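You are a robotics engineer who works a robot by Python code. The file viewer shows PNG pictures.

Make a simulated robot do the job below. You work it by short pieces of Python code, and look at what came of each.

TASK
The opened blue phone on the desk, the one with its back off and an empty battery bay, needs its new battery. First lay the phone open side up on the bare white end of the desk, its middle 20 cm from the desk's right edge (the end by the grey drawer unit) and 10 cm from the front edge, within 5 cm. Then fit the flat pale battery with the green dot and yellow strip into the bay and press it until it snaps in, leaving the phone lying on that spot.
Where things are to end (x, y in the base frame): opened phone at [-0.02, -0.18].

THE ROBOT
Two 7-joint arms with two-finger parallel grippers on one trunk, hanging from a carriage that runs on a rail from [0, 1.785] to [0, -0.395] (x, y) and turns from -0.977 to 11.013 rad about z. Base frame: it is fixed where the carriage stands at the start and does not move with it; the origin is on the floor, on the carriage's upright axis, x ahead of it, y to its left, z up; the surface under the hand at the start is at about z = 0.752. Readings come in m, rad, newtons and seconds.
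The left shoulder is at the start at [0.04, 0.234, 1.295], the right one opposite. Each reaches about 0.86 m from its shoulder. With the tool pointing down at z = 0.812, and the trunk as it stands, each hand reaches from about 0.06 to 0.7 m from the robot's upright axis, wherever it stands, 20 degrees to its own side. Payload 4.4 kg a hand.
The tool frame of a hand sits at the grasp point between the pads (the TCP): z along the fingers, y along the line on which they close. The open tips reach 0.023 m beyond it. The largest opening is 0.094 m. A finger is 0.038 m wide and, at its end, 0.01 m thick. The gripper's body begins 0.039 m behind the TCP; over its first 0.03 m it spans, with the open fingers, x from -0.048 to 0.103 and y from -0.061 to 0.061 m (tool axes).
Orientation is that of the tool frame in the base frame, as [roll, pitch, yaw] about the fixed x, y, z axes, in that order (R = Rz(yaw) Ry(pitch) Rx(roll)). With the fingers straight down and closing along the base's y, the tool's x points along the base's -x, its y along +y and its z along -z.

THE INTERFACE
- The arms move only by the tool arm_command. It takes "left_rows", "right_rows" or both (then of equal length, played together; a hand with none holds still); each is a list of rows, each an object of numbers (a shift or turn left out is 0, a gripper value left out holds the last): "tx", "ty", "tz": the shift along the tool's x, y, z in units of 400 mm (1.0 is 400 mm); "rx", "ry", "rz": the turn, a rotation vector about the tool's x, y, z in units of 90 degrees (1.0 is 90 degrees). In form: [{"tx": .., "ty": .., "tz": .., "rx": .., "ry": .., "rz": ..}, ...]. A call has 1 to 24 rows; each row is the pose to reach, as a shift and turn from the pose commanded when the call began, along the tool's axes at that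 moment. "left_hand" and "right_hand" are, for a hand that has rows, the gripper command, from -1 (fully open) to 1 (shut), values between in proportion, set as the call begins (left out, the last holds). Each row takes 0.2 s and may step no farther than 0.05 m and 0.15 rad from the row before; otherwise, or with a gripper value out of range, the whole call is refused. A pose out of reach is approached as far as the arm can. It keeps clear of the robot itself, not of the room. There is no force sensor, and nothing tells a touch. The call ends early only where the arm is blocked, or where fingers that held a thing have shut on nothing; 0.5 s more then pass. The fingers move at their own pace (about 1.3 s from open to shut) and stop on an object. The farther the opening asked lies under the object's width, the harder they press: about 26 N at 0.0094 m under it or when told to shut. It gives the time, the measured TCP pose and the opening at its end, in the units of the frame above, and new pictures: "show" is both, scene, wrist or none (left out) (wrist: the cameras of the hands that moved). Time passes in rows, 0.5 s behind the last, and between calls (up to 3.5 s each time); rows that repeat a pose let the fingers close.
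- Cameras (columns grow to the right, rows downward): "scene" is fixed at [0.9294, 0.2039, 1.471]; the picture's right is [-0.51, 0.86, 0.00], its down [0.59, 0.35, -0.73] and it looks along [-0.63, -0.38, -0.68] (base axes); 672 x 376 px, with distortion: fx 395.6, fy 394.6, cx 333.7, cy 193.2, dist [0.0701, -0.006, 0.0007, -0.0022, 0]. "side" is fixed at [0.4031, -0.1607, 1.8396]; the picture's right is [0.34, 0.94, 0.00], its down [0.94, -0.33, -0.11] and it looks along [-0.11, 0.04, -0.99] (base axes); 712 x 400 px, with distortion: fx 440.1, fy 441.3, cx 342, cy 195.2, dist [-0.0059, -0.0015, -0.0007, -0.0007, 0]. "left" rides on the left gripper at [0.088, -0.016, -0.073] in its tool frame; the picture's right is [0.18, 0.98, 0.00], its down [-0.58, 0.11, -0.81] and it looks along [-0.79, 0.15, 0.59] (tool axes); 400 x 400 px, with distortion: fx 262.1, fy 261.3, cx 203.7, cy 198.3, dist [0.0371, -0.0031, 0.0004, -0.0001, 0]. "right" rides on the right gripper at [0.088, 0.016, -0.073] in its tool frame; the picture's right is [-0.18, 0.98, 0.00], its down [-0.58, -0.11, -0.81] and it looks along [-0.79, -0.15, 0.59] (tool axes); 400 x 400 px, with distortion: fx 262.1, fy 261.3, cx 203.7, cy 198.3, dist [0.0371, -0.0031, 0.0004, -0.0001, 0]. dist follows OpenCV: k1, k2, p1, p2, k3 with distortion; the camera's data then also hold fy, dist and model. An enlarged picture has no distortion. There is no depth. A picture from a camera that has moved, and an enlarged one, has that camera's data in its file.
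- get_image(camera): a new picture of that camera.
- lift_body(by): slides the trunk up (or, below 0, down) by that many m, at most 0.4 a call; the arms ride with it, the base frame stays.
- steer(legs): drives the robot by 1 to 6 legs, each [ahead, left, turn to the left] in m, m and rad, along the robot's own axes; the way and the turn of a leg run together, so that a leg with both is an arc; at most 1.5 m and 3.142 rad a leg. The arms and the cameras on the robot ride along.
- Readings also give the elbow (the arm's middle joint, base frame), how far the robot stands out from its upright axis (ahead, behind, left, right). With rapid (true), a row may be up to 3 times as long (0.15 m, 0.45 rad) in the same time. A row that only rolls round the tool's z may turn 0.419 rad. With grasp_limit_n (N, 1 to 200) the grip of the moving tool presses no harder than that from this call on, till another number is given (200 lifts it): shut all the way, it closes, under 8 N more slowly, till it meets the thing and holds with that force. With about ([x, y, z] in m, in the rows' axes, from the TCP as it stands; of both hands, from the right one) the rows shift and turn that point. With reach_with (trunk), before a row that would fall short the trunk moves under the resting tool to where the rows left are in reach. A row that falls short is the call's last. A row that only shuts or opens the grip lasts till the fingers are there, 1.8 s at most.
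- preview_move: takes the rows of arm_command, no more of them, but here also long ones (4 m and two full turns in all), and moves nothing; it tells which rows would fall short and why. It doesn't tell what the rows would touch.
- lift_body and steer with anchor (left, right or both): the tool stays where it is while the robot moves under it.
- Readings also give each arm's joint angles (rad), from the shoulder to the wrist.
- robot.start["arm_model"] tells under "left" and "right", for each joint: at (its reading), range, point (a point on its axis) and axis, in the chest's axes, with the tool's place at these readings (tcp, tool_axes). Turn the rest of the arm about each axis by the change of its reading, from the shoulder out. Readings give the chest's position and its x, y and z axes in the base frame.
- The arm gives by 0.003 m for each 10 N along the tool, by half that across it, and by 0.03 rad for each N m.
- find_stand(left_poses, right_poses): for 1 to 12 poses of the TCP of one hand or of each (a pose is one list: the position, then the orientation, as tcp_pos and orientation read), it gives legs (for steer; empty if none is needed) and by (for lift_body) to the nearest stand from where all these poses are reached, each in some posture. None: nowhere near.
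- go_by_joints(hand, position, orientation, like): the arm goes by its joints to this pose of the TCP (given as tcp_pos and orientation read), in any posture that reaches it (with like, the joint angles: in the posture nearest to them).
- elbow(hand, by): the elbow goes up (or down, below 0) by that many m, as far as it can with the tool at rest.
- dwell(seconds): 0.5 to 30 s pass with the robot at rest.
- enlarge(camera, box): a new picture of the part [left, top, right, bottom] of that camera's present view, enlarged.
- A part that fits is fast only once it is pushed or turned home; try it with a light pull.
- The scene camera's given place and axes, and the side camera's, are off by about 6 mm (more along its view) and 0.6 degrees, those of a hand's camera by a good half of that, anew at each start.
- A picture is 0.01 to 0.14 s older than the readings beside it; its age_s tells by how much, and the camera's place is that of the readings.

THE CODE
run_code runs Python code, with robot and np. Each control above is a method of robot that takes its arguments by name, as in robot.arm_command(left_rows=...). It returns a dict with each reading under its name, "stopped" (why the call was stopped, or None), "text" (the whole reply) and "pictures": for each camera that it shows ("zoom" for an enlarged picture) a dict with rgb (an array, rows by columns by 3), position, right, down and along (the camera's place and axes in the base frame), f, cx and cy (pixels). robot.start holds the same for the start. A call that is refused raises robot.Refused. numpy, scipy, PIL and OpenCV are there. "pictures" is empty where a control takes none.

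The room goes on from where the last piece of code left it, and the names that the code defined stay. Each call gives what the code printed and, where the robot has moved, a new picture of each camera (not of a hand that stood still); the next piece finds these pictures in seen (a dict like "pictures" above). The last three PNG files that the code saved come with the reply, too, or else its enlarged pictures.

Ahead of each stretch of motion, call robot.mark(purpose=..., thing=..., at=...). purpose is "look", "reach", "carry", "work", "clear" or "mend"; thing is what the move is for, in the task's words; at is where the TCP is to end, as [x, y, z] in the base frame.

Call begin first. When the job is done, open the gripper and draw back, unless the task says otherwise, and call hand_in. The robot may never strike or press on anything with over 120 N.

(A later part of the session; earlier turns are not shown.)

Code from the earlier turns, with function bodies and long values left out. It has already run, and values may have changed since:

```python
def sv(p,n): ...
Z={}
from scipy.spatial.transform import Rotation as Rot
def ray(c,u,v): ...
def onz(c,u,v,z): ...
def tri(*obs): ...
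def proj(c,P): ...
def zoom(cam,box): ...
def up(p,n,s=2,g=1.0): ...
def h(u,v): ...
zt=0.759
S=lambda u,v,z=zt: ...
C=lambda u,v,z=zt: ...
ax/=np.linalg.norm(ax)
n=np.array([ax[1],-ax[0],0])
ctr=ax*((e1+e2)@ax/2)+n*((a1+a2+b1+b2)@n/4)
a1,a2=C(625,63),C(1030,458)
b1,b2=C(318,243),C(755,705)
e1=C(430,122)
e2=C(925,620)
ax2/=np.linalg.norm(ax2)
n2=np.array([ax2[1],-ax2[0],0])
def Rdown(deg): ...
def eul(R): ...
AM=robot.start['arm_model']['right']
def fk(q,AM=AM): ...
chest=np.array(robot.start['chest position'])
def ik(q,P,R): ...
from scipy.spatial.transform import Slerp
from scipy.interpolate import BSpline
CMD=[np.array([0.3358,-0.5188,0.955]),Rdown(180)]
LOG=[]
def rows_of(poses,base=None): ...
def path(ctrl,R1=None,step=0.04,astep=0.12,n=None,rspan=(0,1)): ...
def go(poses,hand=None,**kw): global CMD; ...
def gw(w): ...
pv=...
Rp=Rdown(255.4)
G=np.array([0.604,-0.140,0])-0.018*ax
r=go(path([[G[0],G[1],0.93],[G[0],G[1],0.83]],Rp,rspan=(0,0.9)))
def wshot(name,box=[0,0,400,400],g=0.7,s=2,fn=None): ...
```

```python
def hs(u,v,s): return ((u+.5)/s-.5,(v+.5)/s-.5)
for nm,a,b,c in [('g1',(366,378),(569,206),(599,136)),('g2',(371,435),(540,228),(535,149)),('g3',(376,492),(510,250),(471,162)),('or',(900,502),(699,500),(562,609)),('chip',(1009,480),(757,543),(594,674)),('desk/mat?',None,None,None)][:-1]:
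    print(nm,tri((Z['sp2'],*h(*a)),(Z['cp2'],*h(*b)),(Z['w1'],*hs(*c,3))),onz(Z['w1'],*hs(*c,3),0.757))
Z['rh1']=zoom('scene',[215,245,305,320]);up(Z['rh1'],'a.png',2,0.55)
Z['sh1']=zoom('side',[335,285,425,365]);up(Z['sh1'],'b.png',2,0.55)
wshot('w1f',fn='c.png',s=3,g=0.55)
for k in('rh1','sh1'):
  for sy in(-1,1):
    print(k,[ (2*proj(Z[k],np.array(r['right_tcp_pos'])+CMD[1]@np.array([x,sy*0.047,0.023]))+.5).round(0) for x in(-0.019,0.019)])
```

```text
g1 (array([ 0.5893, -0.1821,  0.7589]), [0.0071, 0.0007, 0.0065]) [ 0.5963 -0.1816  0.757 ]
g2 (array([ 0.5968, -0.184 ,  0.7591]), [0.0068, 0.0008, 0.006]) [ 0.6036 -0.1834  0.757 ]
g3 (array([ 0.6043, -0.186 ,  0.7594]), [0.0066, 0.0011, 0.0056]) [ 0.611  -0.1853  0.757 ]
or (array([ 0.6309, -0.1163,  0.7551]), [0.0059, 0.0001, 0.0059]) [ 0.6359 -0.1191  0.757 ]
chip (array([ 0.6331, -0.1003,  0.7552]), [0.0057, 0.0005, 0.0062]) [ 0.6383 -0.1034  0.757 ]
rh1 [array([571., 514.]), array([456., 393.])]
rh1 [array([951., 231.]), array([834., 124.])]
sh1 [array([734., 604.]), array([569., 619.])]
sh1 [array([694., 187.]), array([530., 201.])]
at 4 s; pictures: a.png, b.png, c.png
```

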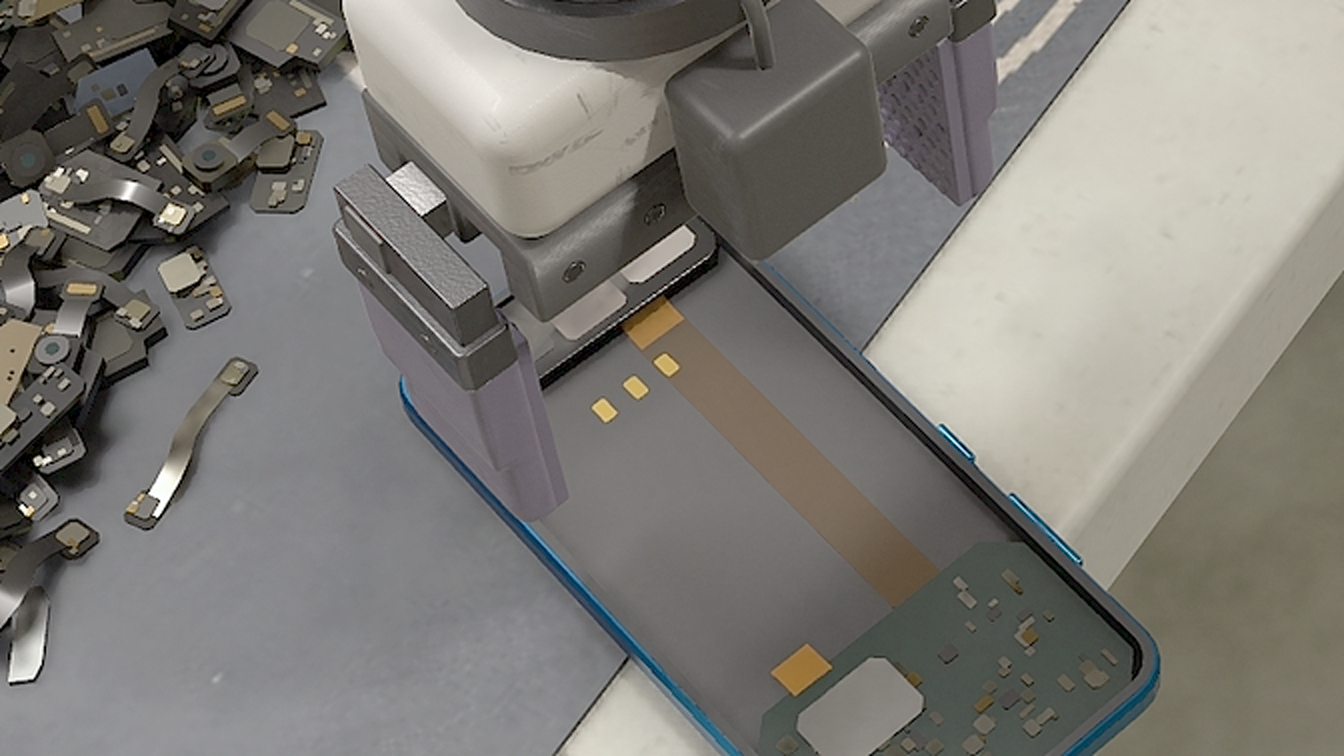

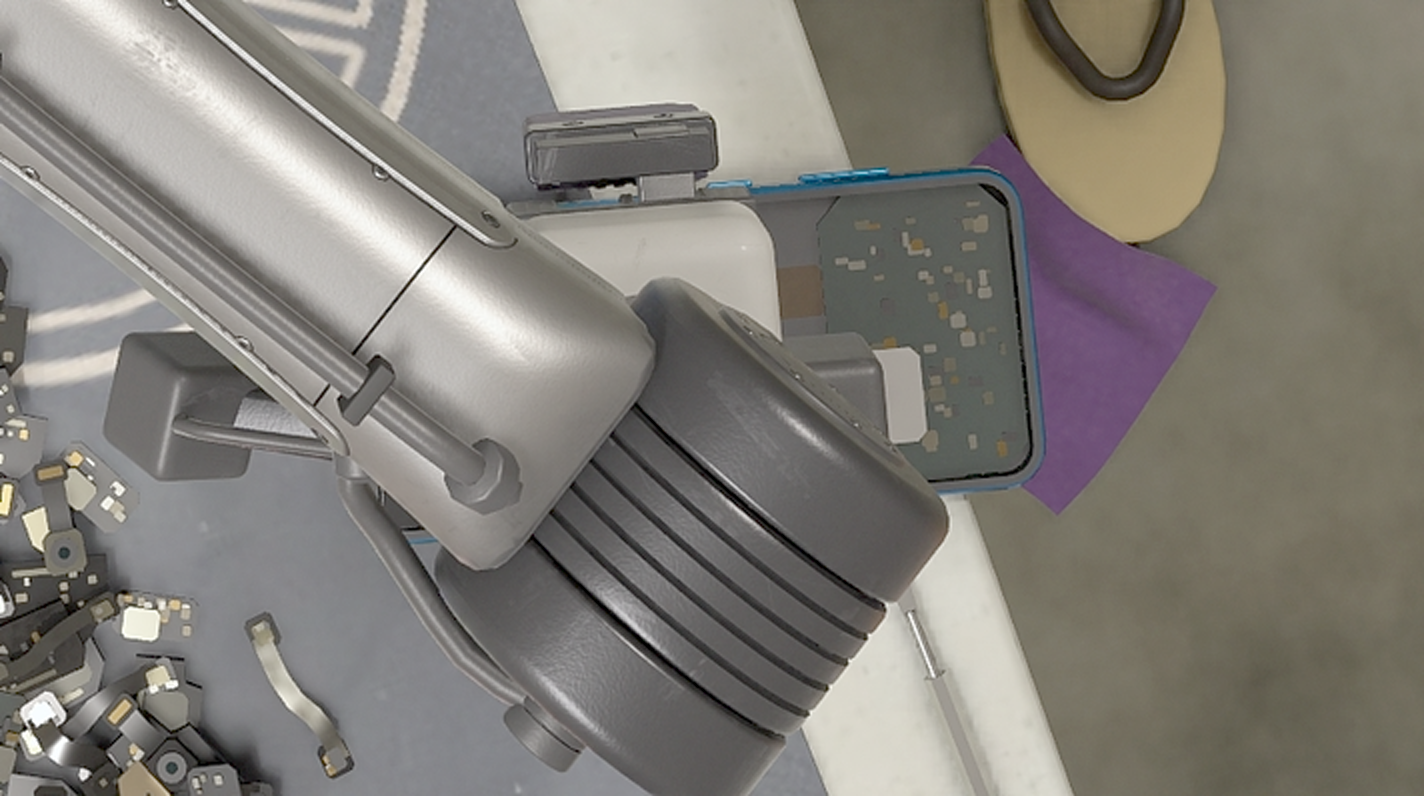

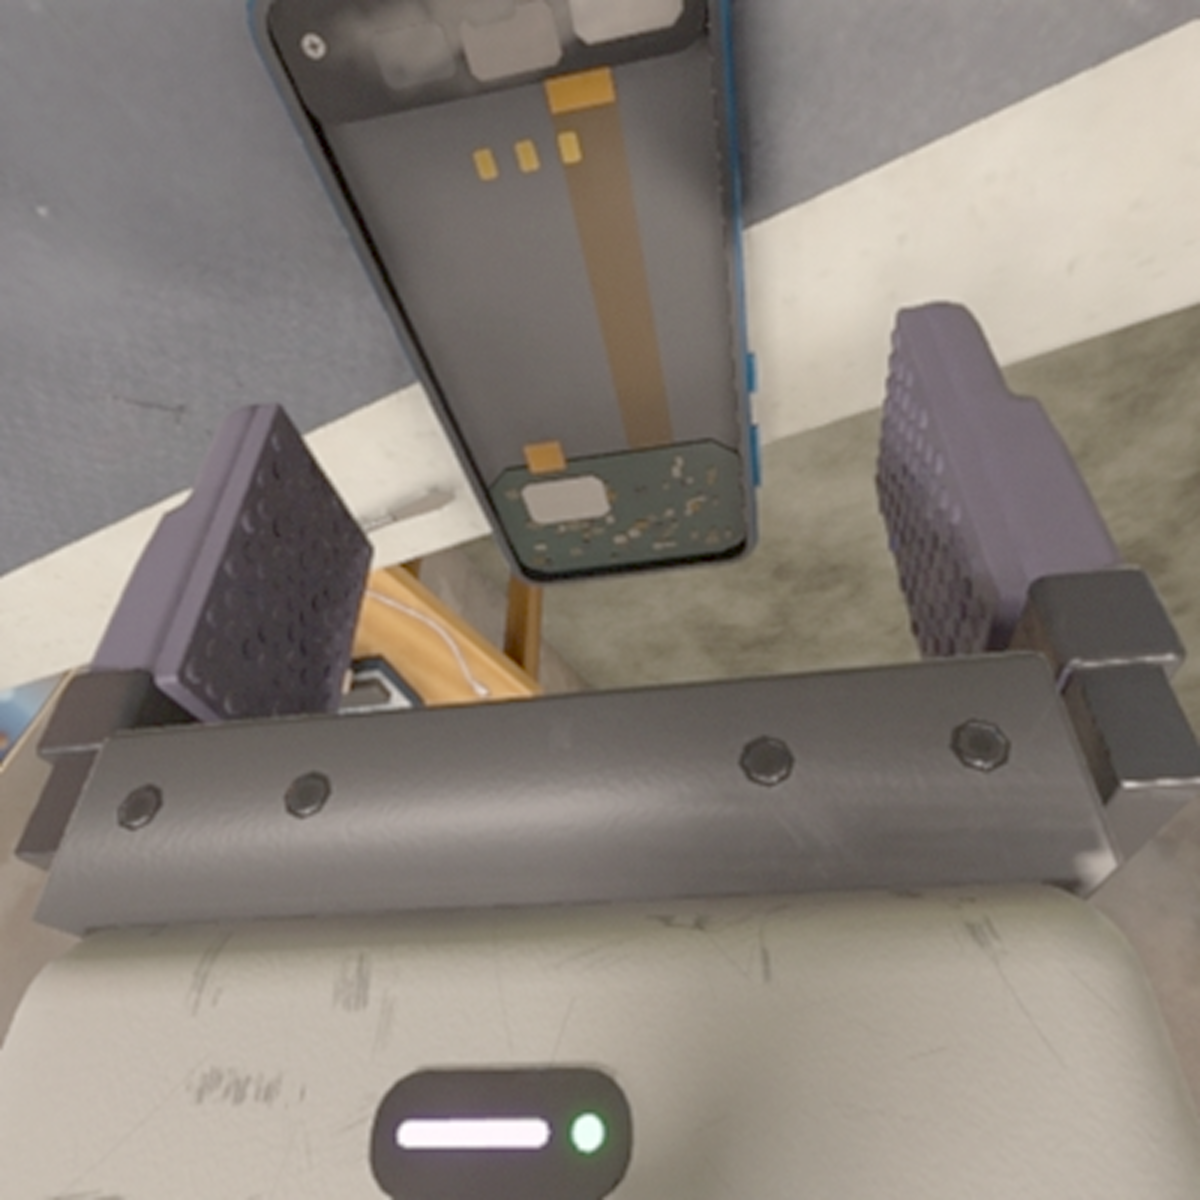

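```python
from scipy.optimize import least_squares
def Rc(c):
    M=np.c_[c['right'],c['down'],c['along']];U,_,V=np.linalg.svd(M);return U@V
STOP={0:(np.array(robot.start['right_tcp_pos']),Rot.from_euler('xyz',robot.start['right_orientation']).as_matrix(),0.094)}
def addstop(k,r,w=None): STOP[k]=(np.array(r['right_tcp_pos']),Rot.from_euler('xyz',r['right_orientation']).as_matrix(),w or r['right_grip_width'])
addstop(1,r)
for k,c in((0,Z['rf']),(1,Z['w1'])):
    p,R,_=STOP[k];print(R.T@(c['position']-p),Rot.from_matrix(R.T@Rc(c)).as_rotvec())
p,R,_=STOP[1];WC=(R.T@(Z['w1']['position']-p),R.T@Rc(Z['w1']))
FIX={k:(np.array(robot.start['pictures'][k]['position']),Rc(robot.start['pictures'][k])) for k in('scene','side')}
OBS=[]
def ob(cam,stop,pic,s,sig=1.0,**pts):
    c=Z[pic]
    for n,(u,v) in pts.items():
        u,v=hs(u,v,s);OBS.append((cam,stop,n,(u-c['cx'])/c['f'],(v-c['cy'])/c['f'],max(sig/c['f'],0.0002)))
# finger tip corners: F<x sign><y sign>
ob('right',0,'rf',2,1.5,Fmm=(492,375),Fpm=(370,182))
ob('right',0,'rf2',2,2,Fmp=(324,358),Fpp=(354,104))
ob('right',1,'w1f',3,0.4,Sp0=(140,807),Sp1=(308,794),Sp2=(767,761),Sp3=(980,745))
ob('scene',0,'rh',2,1.2,Fmm=(511,570),Fpm=(623,500),Sm2=(632,385),Sm3=(694,405))
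ob('scene',1,'rh1',2,1.2,Fmm=(568,496),Fmp=(959,205),Sm0=(574,271),Sm1=(655,212),Sm3=(918,25))
ob('side',0,'sp2',2,1,g1=(366,378),g2=(371,435),g3=(376,492),org=(900,502),chip=(1009,480),screw=(213,657),o1=(317,316),o2=(322,395),o3=(869,471),o4=(874,537))
ob('scene',0,'cp2',2,1,g1=(569,206),g2=(540,228),g3=(510,250),org=(699,500),chip=(757,543),screw=(360,218),o1=(586,162),o2=(546,192),o3=(706,476),o4=(670,502),spot=(135,509))
ob('right',1,'w1',3,0.7,g1=(599,136),g2=(535,149),g3=(471,162),org=(562,609),chip=(594,674),o1=(669,65),o2=(573,85),o3=(584,585),o4=(529,593))
ob('right',1,'w1f',3,0.6,screw=(314,45),spot=(42,211))
ob('side',0,'side_bat',1,1,dot=(303,179),sim=(338,47))
ob('scene',0,'scene_bat',1,1,dot=(351,167),sim=(535,117))
def toolpt(n,g,w):
    sg={'p':1,'m':-1}
    if n[0]=='F': return np.array([sg[n[1]]*(0.0185+g[0]),sg[n[2]]*(w/2+g[1]),0.023+g[2]])
    return np.array([sg[n[1]]*(0.022+g[3]),[-1,-1,1,1][int(n[2])]*[0.036+g[4],0.018+g[5],0.018+g[5],0.036+g[4]][int(n[2])],-0.047+g[6]])
SOL={}
ZP={'spot':(0.754,0.002)}
def campose(cam,stop,S=None):
    S=S or SOL
    if cam=='right':
        p,R=toolpose(stop,S);d=S['right'];return p+R@(WC[0]+d[:3]),R@WC[1]@Rot.from_rotvec(d[3:]).as_matrix()
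    p,R=FIX[cam];d=S[cam];return p+R@d[:3],R@Rot.from_rotvec(d[3:]).as_matrix()
def toolpose(stop,S=None):
    S=S or SOL;p,R,_=STOP[stop];d=S.get(('T',stop),np.zeros(6));return p+d[:3],Rot.from_rotvec(d[3:]).as_matrix()@R
def BA(extra=None,verbose=True):
    names=sorted({o[2] for o in OBS if o[2][0] not in 'FS'})
    keys=['scene','side','right','g']+[('T',k) for k in STOP]+names
    for k in keys:
        if k not in SOL and k not in names: SOL[k]=np.zeros(7 if k=='g' else 6)
    for n in names:
        if n not in SOL:
            o=[o for o in OBS if o[2]==n][0];p,R=campose(o[0],o[1]);d=R@[o[3],o[4],1];SOL[n]=p+d*(0.757-p[2])/d[2]
    ix=np.cumsum([0]+[len(SOL[k]) for k in keys])
    un=lambda x:{k:x[ix[i]:ix[i+1]] for i,k in enumerate(keys)}
    def res(x):
        S=un(x);out=[];cp={}
        for cam,st,n,a,b,sg in OBS:
            if (cam,st) not in cp: cp[cam,st]=campose(cam,st,S)
            p,R=cp[cam,st]
            if n[0] in 'FS':
                tp,tR=toolpose(st,S);P=tp+tR@toolpt(n,S['g'],STOP[st][2])
            else: P=S[n]
            q=R.T@(P-p);out+=[(q[0]/q[2]-a)/sg,(q[1]/q[2]-b)/sg]
        for c in('scene','side'): out+=list(S[c]/[.004,.004,.007,.007,.007,.007])
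        out+=list(S['right']/[.0025,.0025,.0025,.004,.004,.004])
        out+=list(S['g']/[.0007,.0007,.0005,.01,.01,.01,.01])
        for k in STOP: out+=list(S['T',k]/[.0006,.0006,.0006,.0012,.0012,.0012])
        for n,(z,s) in ZP.items(): out.append((S[n][2]-z)/s)
        if extra: out+=list(extra(S))
        return np.array(out)
    o=least_squares(res,np.concatenate([SOL[k] for k in keys]),x_scale=1e-3,loss='soft_l1',f_scale=2)
    SOL.update(un(o.x));sd=un(np.sqrt(np.diag(np.linalg.pinv(o.jac.T@o.jac))))
    if verbose:
        for k in keys: print(k,SOL[k],'+-',sd[k][:3])
    f=res(o.x);print('cost',o.cost,'n',len(f),[(OBS[i][:3],f[2*i:2*i+2].round(1)) for i in range(len(OBS)) if np.abs(f[2*i:2*i+2]).max()>2.2])
BA()
```

```text
[ 0.0882  0.0178 -0.0725] [-0.6774 -0.8172  1.6113]
[ 0.0868  0.0149 -0.0726] [-0.6778 -0.8177  1.6135]
scene [ 0.0012  0.0044  0.0044 -0.0006 -0.0036  0.0014] +- [0.0018 0.0027 0.0027]
side [ 0.      0.0026  0.0046 -0.0075 -0.0013 -0.0095] +- [0.0035 0.0039 0.0043]
right [ 0.0053  0.0053 -0.0054  0.0019  0.002  -0.0054] +- [0.0005 0.0002 0.0008]
g [-0.0002  0.0008 -0.0001  0.0041  0.0034  0.0036 -0.0011] +- [0.0002 0.0003 0.0005]
('T', 0) [-0.0003  0.0002  0.      0.0002  0.     -0.0001] +- [0.0006 0.0006 0.0006]
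('T', 1) [ 0.0003 -0.0003  0.0003  0.0002 -0.0001  0.0005] +- [0.0006 0.0006 0.0006]
chip [ 0.6361 -0.0997  0.754 ] +- [0.0007 0.0008 0.001 ]
dot [ 0.2357 -0.2371  0.7555] +- [0.0018 0.0012 0.0021]
g1 [ 0.592  -0.1829  0.7547] +- [0.0006 0.0007 0.0011]
g2 [ 0.5998 -0.1848  0.7547] +- [0.0006 0.0007 0.0011]
g3 [ 0.6076 -0.1868  0.7548] +- [0.0007 0.0007 0.0011]
o1 [ 0.5812 -0.1866  0.7552] +- [0.0006 0.0007 0.0011]
o2 [ 0.592  -0.1895  0.7553] +- [0.0006 0.0007 0.0011]
o3 [ 0.6285 -0.1184  0.7525] +- [0.0007 0.0007 0.001 ]
o4 [ 0.6375 -0.1209  0.753 ] +- [0.0007 0.0007 0.001 ]
org [ 0.634  -0.1158  0.7534] +- [0.0007 0.0008 0.001 ]
screw [ 0.6205 -0.2164  0.7607] +- [0.0007 0.0007 0.0011]
sim [ 0.1848 -0.2045  0.7518] +- [0.0021 0.0012 0.0023]
spot [ 0.694  -0.2151  0.751 ] +- [0.0008 0.0008 0.001 ]
cost 18.902827957178435 n 144 []
at 4 s; pictures: none, as the robot has not moved
```

```python
def cal(pic,cam,stop=0):
    c=dict(Z[pic]);p,R=campose(cam,stop);c.update(position=p,right=R[:,0],down=R[:,1],along=R[:,2]);return c
def onplane(c,u,v,P0,N):
    p,d=ray(c,u,v);return p+d*((P0-p)@N)/(d@N)
c=cal('w1f','right',1)
Rt=Rot.from_rotvec([-np.radians(1.7),0,0]).as_matrix()
N=Rt@[0,0,1];P0=SOL['g2']+0.004*N
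L1,L2=[onplane(c,*hs(u,v,3),P0,N) for u,v in((262,68),(480,512))]
R1,R2=[onplane(c,*hs(u,v,3),P0,N) for u,v in((733,30),(758,520))]
print(L1,L2,R1,R2,[np.degrees(np.arctan2(*(b-a)[1::-1])) for a,b in((L1,L2),(R1,R2))])
print([(x-SOL['g2'])@n for x in(L1,L2,R1,R2)], 'button',(onplane(c,*hs(751,353,3),P0-0.002*N,N)-SOL['g2'])@ax)
# tool pose implied by the camera's data
for k,cc,cm in((0,Z['rf'],[0.3358,-0.5188,0.955]),(1,Z['w1'],CMD[0])):
    print(cc['position']-STOP[k][1]@np.array([0.088,0.016,-0.073]),STOP[k][0],cm)
```

```text
[ 0.631  -0.2173  0.7597] [ 0.659  -0.108   0.7564] [ 0.5592 -0.1895  0.7588] [ 0.5901 -0.0709  0.7553] [np.float64(75.6165991985059), np.float64(75.3916837571126)]
[np.float64(0.038337143412791146), np.float64(0.03808110801165279), np.float64(-0.03814020769384666), np.float64(-0.037937181688744)] button 0.05084537539525938
[ 0.336  -0.5171  0.954 ] [ 0.3362 -0.5189  0.9545] [0.3358, -0.5188, 0.955]
[ 0.5995 -0.1568  0.8286] [ 0.5981 -0.1576  0.829 ] [ 0.5995 -0.1574  0.83  ]
at 4 s; pictures: none, as the robot has not moved
```

```python
G=SOL['g2']+0.027*ax+np.array([0.0006,0.0002,0]);G[2]=0.7775
Rg=Rt@Rdown(75.5+180)
G[:2]-= (Rg@[0,0,0.021])[:2]
robot.mark(purpose='reach',thing='opened blue phone',at=G.tolist())
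r=go(path([[G[0],G[1],0.81],G],Rg,n=5,rspan=(0,0.6)));addstop(2,r)
wshot('w2',fn='a.png',s=3,g=0.6)
Z['rh2']=zoom('scene',[222,260,312,338]);up(Z['rh2'],'b.png',2,0.6)
```

```text
stopped None t 5.2 cmd [ 0.6071 -0.1579  0.7775] meas [0.6057, -0.1581, 0.7782] rot err [-0.0008  0.0021  0.0049] w 0.094
  q [0.81, 0.166, -0.953, 0.754, 0.721, -1.311, -0.85] elbow [0.3245, -0.2704, 1.0484] chest [0.001, 0.0003, 1.2958]
at 5 s; pictures: scene, right, side, a.png, b.png
```

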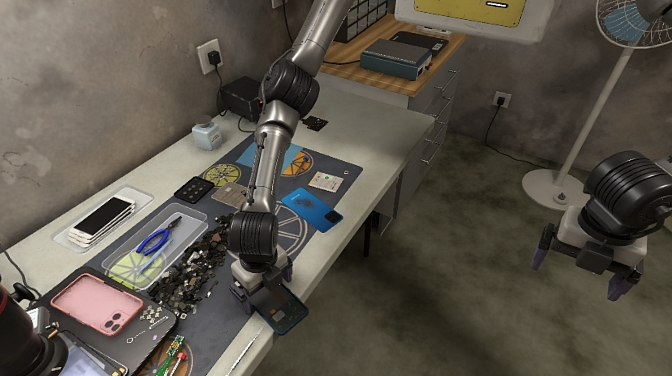

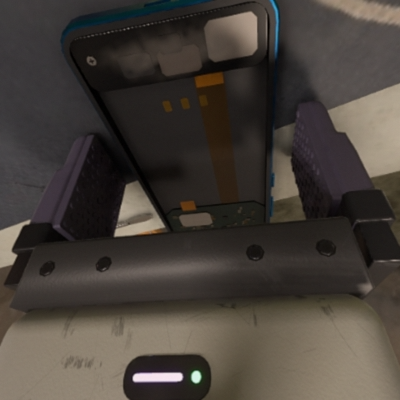

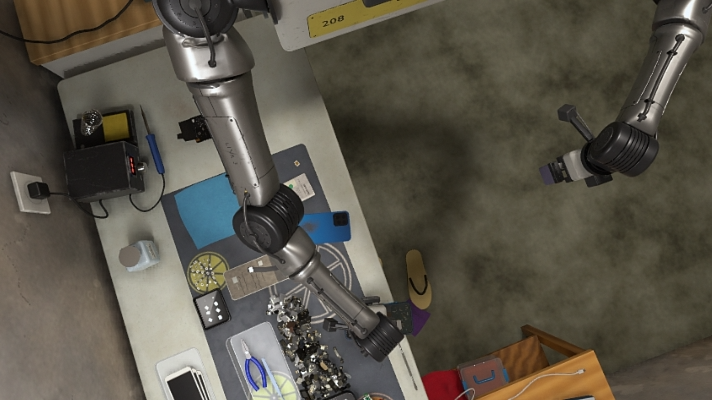

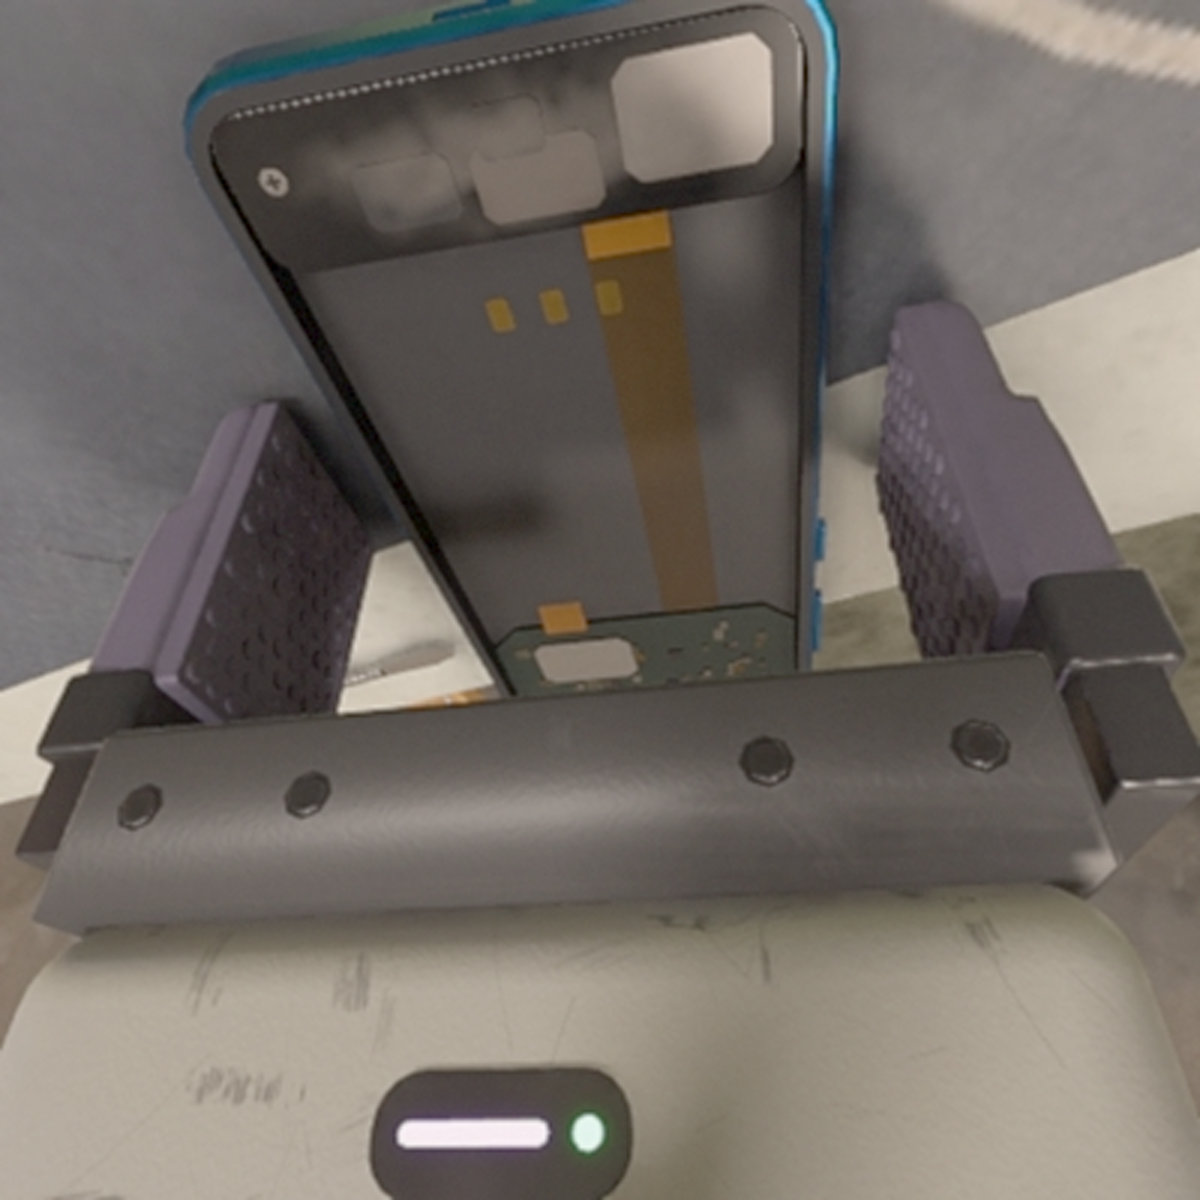

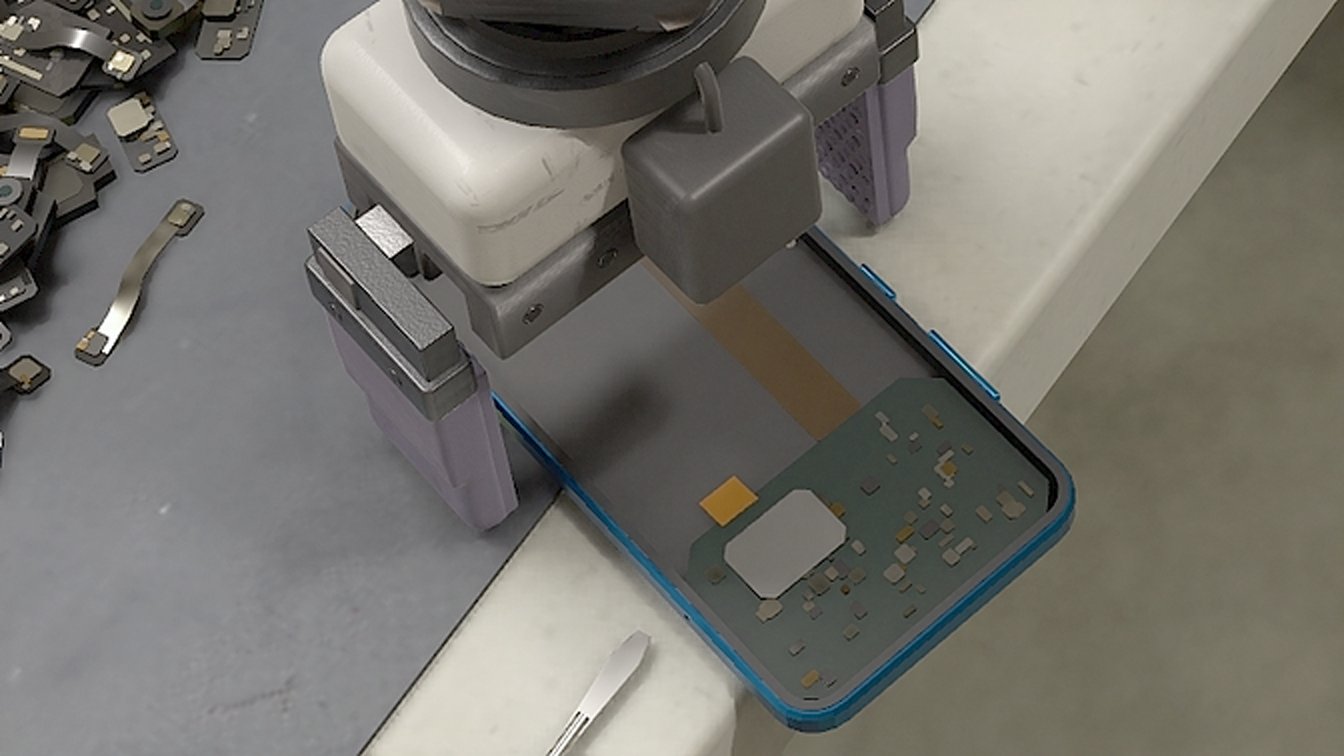

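```python
ob('right',2,'w2',3,0.5,g1=(609,298),g2=(554,306),g3=(500,315),org=(563,619),chip=(587,660),o1=(671,246),o2=(589,260),o3=(581,602),o4=(539,607),screw=(273,182))
ob('scene',2,'rh2',2,1.2,Fmm=(518,506),Fmp=(872,224),Sm0=(533,314),Sm1=(607,257),Sm3=(850,77))
BA()
tp,tR=toolpose(2)
for k in('g2','screw','o3','chip'): print(k,tR.T@(SOL[k]-tp))
print([tp+tR@toolpt(f,SOL['g'],0.094) for f in('Fmm','Fpm','Fmp','Fpp')])
```

```text
scene [ 0.0003  0.0044  0.0061 -0.0002 -0.0032  0.0016] +- [0.0018 0.0026 0.0023]
side [ 0.0001  0.0028  0.0064 -0.0078 -0.0014 -0.0091] +- [0.0035 0.0039 0.0042]
right [ 0.0052  0.0052 -0.0051  0.0009  0.0023 -0.0052] +- [0.0005 0.0002 0.0007]
g [-0.0003  0.0007 -0.0001  0.0041  0.0033  0.0036 -0.001 ] +- [0.0002 0.0002 0.0005]
('T', 0) [-0.0004  0.0003  0.0001  0.0002  0.     -0.0001] +- [0.0006 0.0006 0.0006]
('T', 1) [ 0.0001 -0.0006  0.0008  0.0003 -0.0001  0.0004] +- [0.0004 0.0005 0.0005]
('T', 2) [ 0.0002  0.0003 -0.0005 -0.0001  0.0001  0.0003] +- [0.0004 0.0005 0.0005]
chip [ 0.6358 -0.1002  0.7548] +- [0.0005 0.0006 0.0008]
dot [ 0.2363 -0.2371  0.7564] +- [0.0017 0.0011 0.0019]
g1 [ 0.5919 -0.1832  0.7555] +- [0.0005 0.0005 0.0009]
g2 [ 0.5996 -0.1851  0.7554] +- [0.0005 0.0005 0.0009]
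g3 [ 0.6074 -0.1871  0.7555] +- [0.0005 0.0005 0.0009]
o1 [ 0.5811 -0.1869  0.7559] +- [0.0005 0.0005 0.0009]
o2 [ 0.5918 -0.1897  0.7561] +- [0.0005 0.0005 0.0009]
o3 [ 0.6283 -0.1188  0.7532] +- [0.0005 0.0006 0.0008]
o4 [ 0.6372 -0.1214  0.7537] +- [0.0005 0.0006 0.0008]
org [ 0.6338 -0.1162  0.7542] +- [0.0005 0.0006 0.0008]
screw [ 0.6203 -0.2166  0.7616] +- [0.0005 0.0005 0.0009]
sim [ 0.1856 -0.2045  0.7528] +- [0.002  0.0011 0.0021]
spot [ 0.6936 -0.2153  0.7517] +- [0.0007 0.0006 0.0009]
cost 23.02601425120634 n 180 [(('right', 0, 'Fmm'), array([ 0.3, -2.2]))]
g2 [ 0.0273 -0.0004  0.0232]
screw [ 0.0529 -0.0282  0.0179]
o3 [-0.044  -0.012   0.0233]
chip [-0.0639 -0.0147  0.0211]
[array([ 0.6566, -0.1526,  0.7545]), array([ 0.6477, -0.1879,  0.7556]), array([ 0.5641, -0.1292,  0.754 ]), array([ 0.5551, -0.1645,  0.7551])]
at 5 s; pictures: none, as the robot has not moved
```

```python
P=CMD[0]+[0,0,-0.0012]
robot.mark(purpose='reach',thing='opened blue phone',at=P.tolist())
r=go([(P,CMD[1])]*3,hand=1);addstop(3,r)
wshot('w3',fn='a.png',s=3,g=0.6)
Z['rh3']=zoom('scene',[222,260,312,338]);up(Z['rh3'],'b.png',2,0.6)
```

```text
stopped None t 6.4 cmd [ 0.6071 -0.1579  0.7763] meas [0.6062, -0.1579, 0.7765] rot err [-0.0027  0.0026  0.0049] w 0.0755
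  q [0.808, 0.162, -0.955, 0.747, 0.719, -1.306, -0.852] elbow [0.3236, -0.2703, 1.0505] chest [0.0009, 0.0003, 1.2958]
at 6 s; pictures: scene, right, side, a.png, b.png
```

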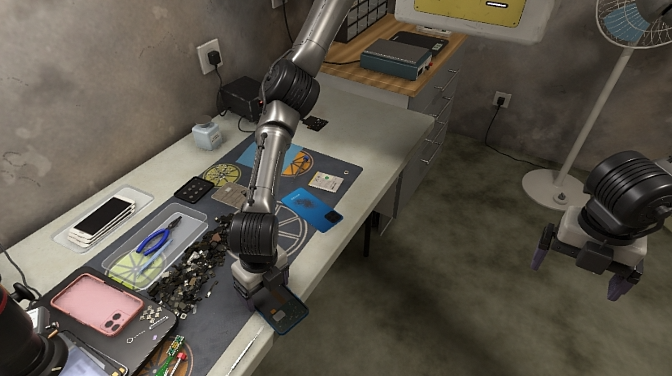

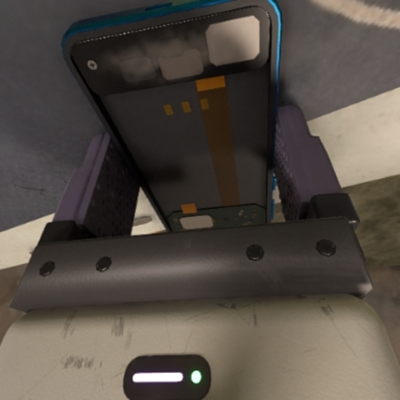

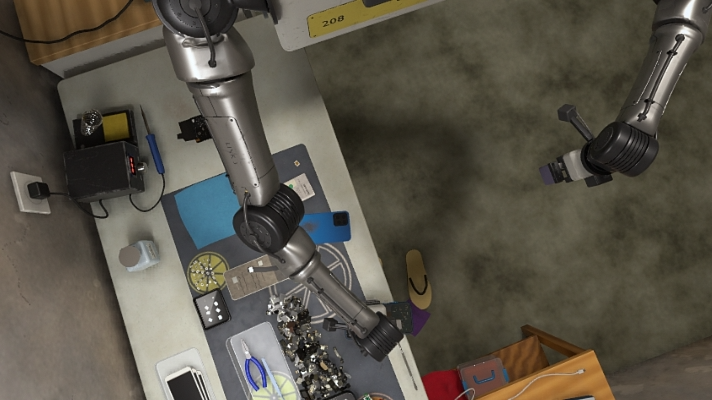

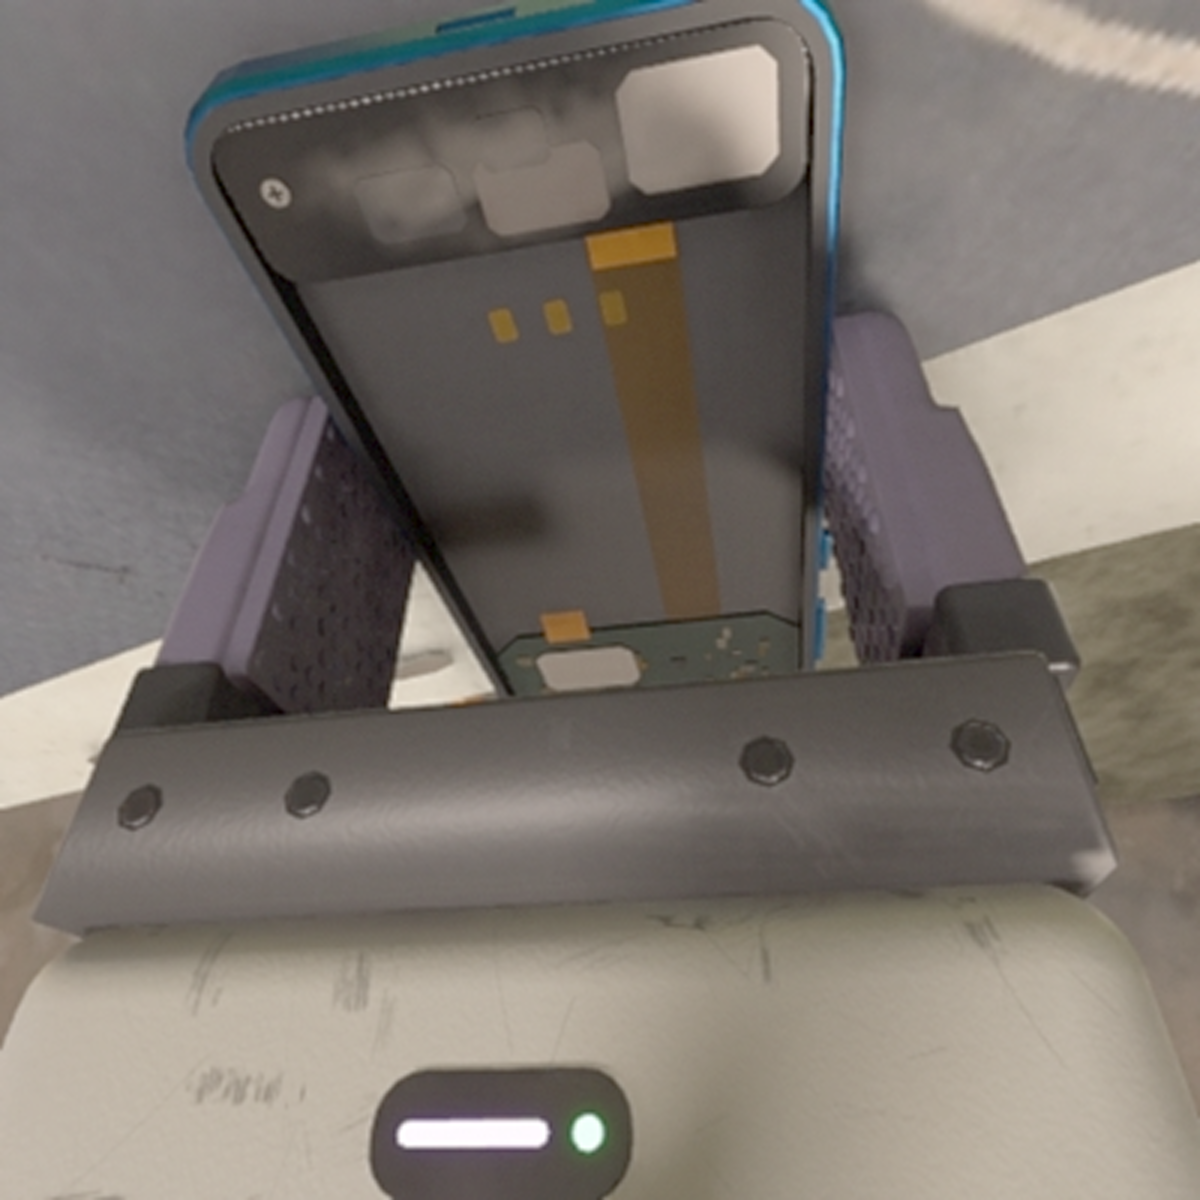

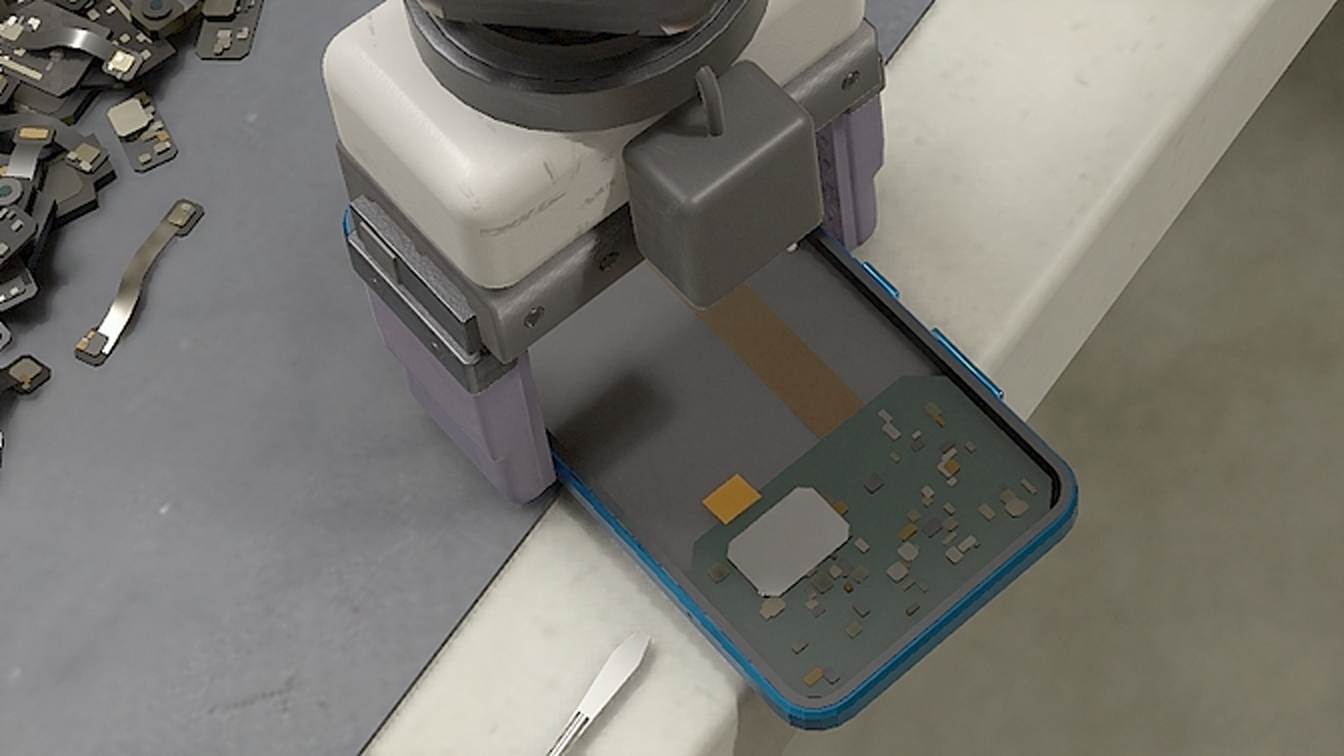

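```python
T=np.array([-0.02,-0.198,0.7755])
p0=CMD[0]
ps=path([[p0[0],p0[1],0.825],[0.45,-0.175,0.84],[0.12,-0.198,0.84],[T[0],T[1],0.83],[T[0],T[1],0.79]],Rdown(270),n=24,rspan=(0.08,0.85))
print(max(np.linalg.norm(b[0]-a[0]) for a,b in zip(ps,ps[1:])),[p[0] for p in ps[:4]])
pv=robot.preview_move(right_rows=rows_of(ps));print(pv['text'])
if 'every row' in pv['text']:
    robot.mark(purpose='carry',thing='opened blue phone',at=T.tolist())
    r=go(ps);addstop(4,r)
    wshot('w4',fn='a.png',s=3,g=0.6)
    u,v=proj(robot.start['pictures']['scene'],[-0.02,-0.19,0.79])
    Z['rh4']=zoom('scene',[int(u-45),int(v-28),int(u+45),int(v+28)]);up(Z['rh4'],'b.png',2,0.6)
```

```text
0.03535589061226915 [array([ 0.607 , -0.1579,  0.7806]), array([ 0.6049, -0.1581,  0.7915]), array([ 0.5958, -0.1591,  0.8074]), array([ 0.5747, -0.1614,  0.8219])]
every row is in reach
stopped None t 11.7 cmd [-0.02  -0.198  0.79 ] meas [-0.0201, -0.1966, 0.7896] rot err [-0.003  -0.0016  0.0018] w 0.0755
  q [-0.342, 0.901, -1.375, 2.285, -0.194, -1.36, -0.084] elbow [-0.0402, -0.5129, 1.0484] chest [0.0009, 0.0003, 1.2958]
at 12 s; pictures: scene, right, side, a.png, b.png
```

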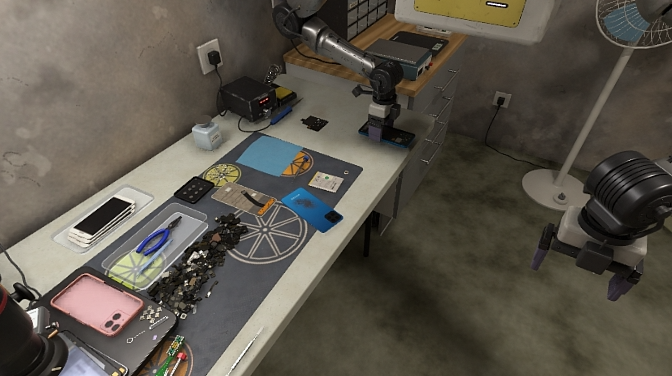

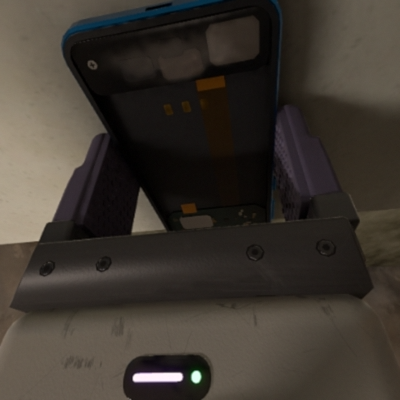

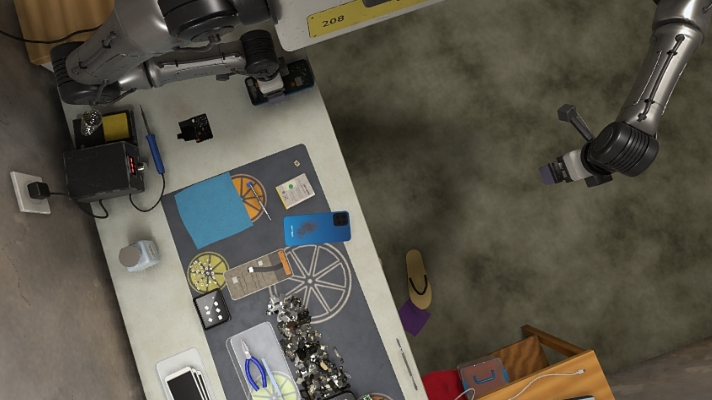

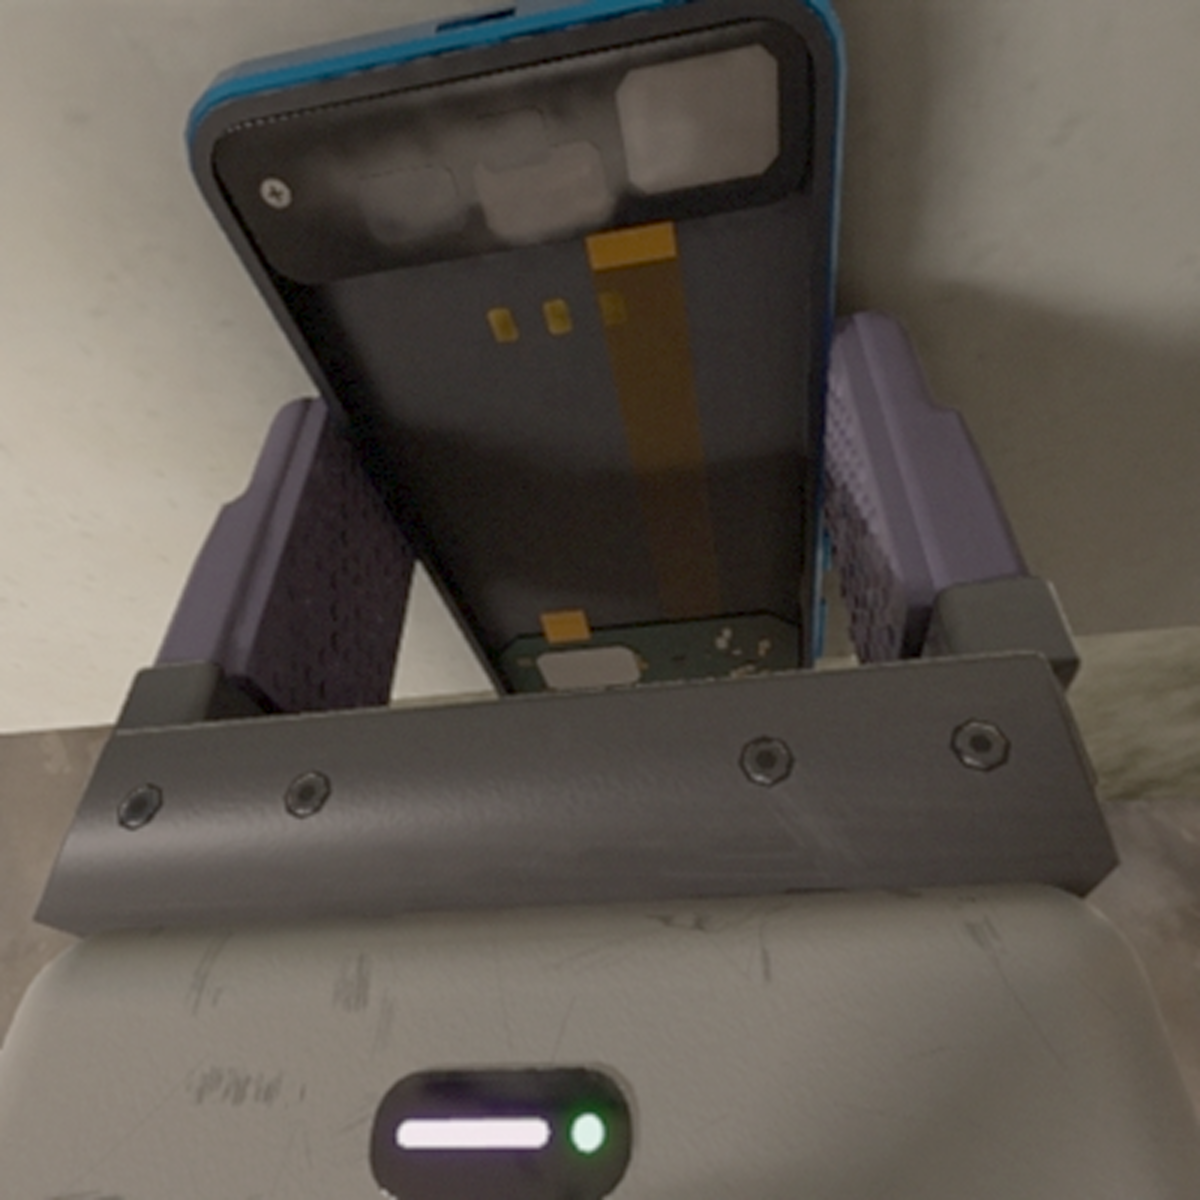

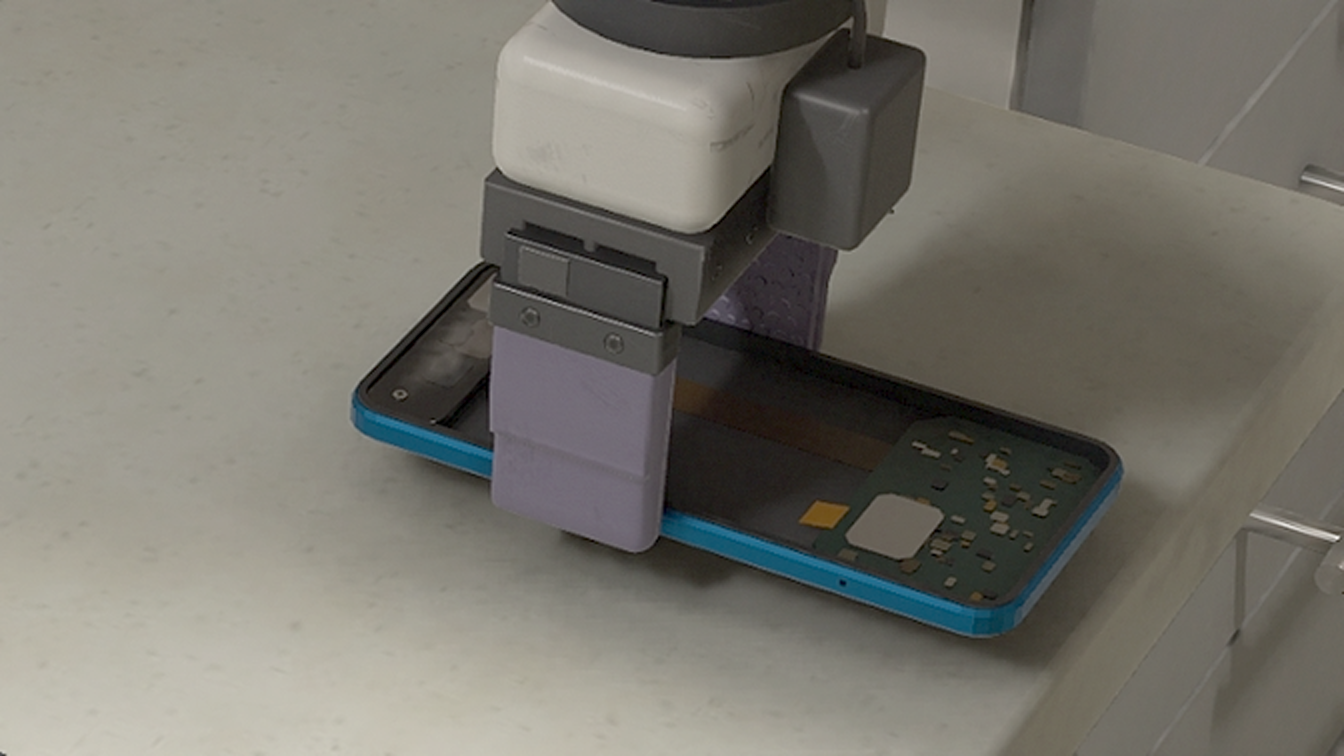

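```python
T=np.array([-0.02,-0.199,0.7742])
robot.mark(purpose='carry',thing='opened blue phone',at=T.tolist())
r=go(path([T],n=4));addstop(5,r)
wshot('w5',fn='c.png',s=3,g=0.6)
robot.mark(purpose='clear',thing='opened blue phone',at=T.tolist())
r=go([(CMD[0],CMD[1])],hand=gw(0.090));addstop(6,r)
wshot('w6',fn='a.png',s=3,g=0.6)
BOXG=[int(u-45),int(v-28),int(u+45),int(v+28)]
Z['rh6']=zoom('scene',BOXG);up(Z['rh6'],'b.png',2,0.6)
```

```text
stopped None t 12.8 cmd [-0.02   -0.199   0.7742] meas [-0.0208, -0.1985, 0.7736] rot err [-0.001   0.0006  0.0018] w 0.0755
  q [-0.335, 0.888, -1.372, 2.234, -0.183, -1.318, -0.084] elbow [-0.0371, -0.5052, 1.0459] chest [0.0009, 0.0003, 1.2958]
stopped None t 13.6 cmd [-0.02   -0.199   0.7742] meas [-0.0206, -0.1986, 0.7736] rot err [-0.001  -0.0006  0.0028] w 0.0903
  q [-0.335, 0.888, -1.372, 2.234, -0.183, -1.318, -0.084] elbow [-0.0389, -0.5042, 1.0482] chest [0.0009, 0.0003, 1.2958]
at 14 s; pictures: scene, right, side, c.png, a.png, b.png
```

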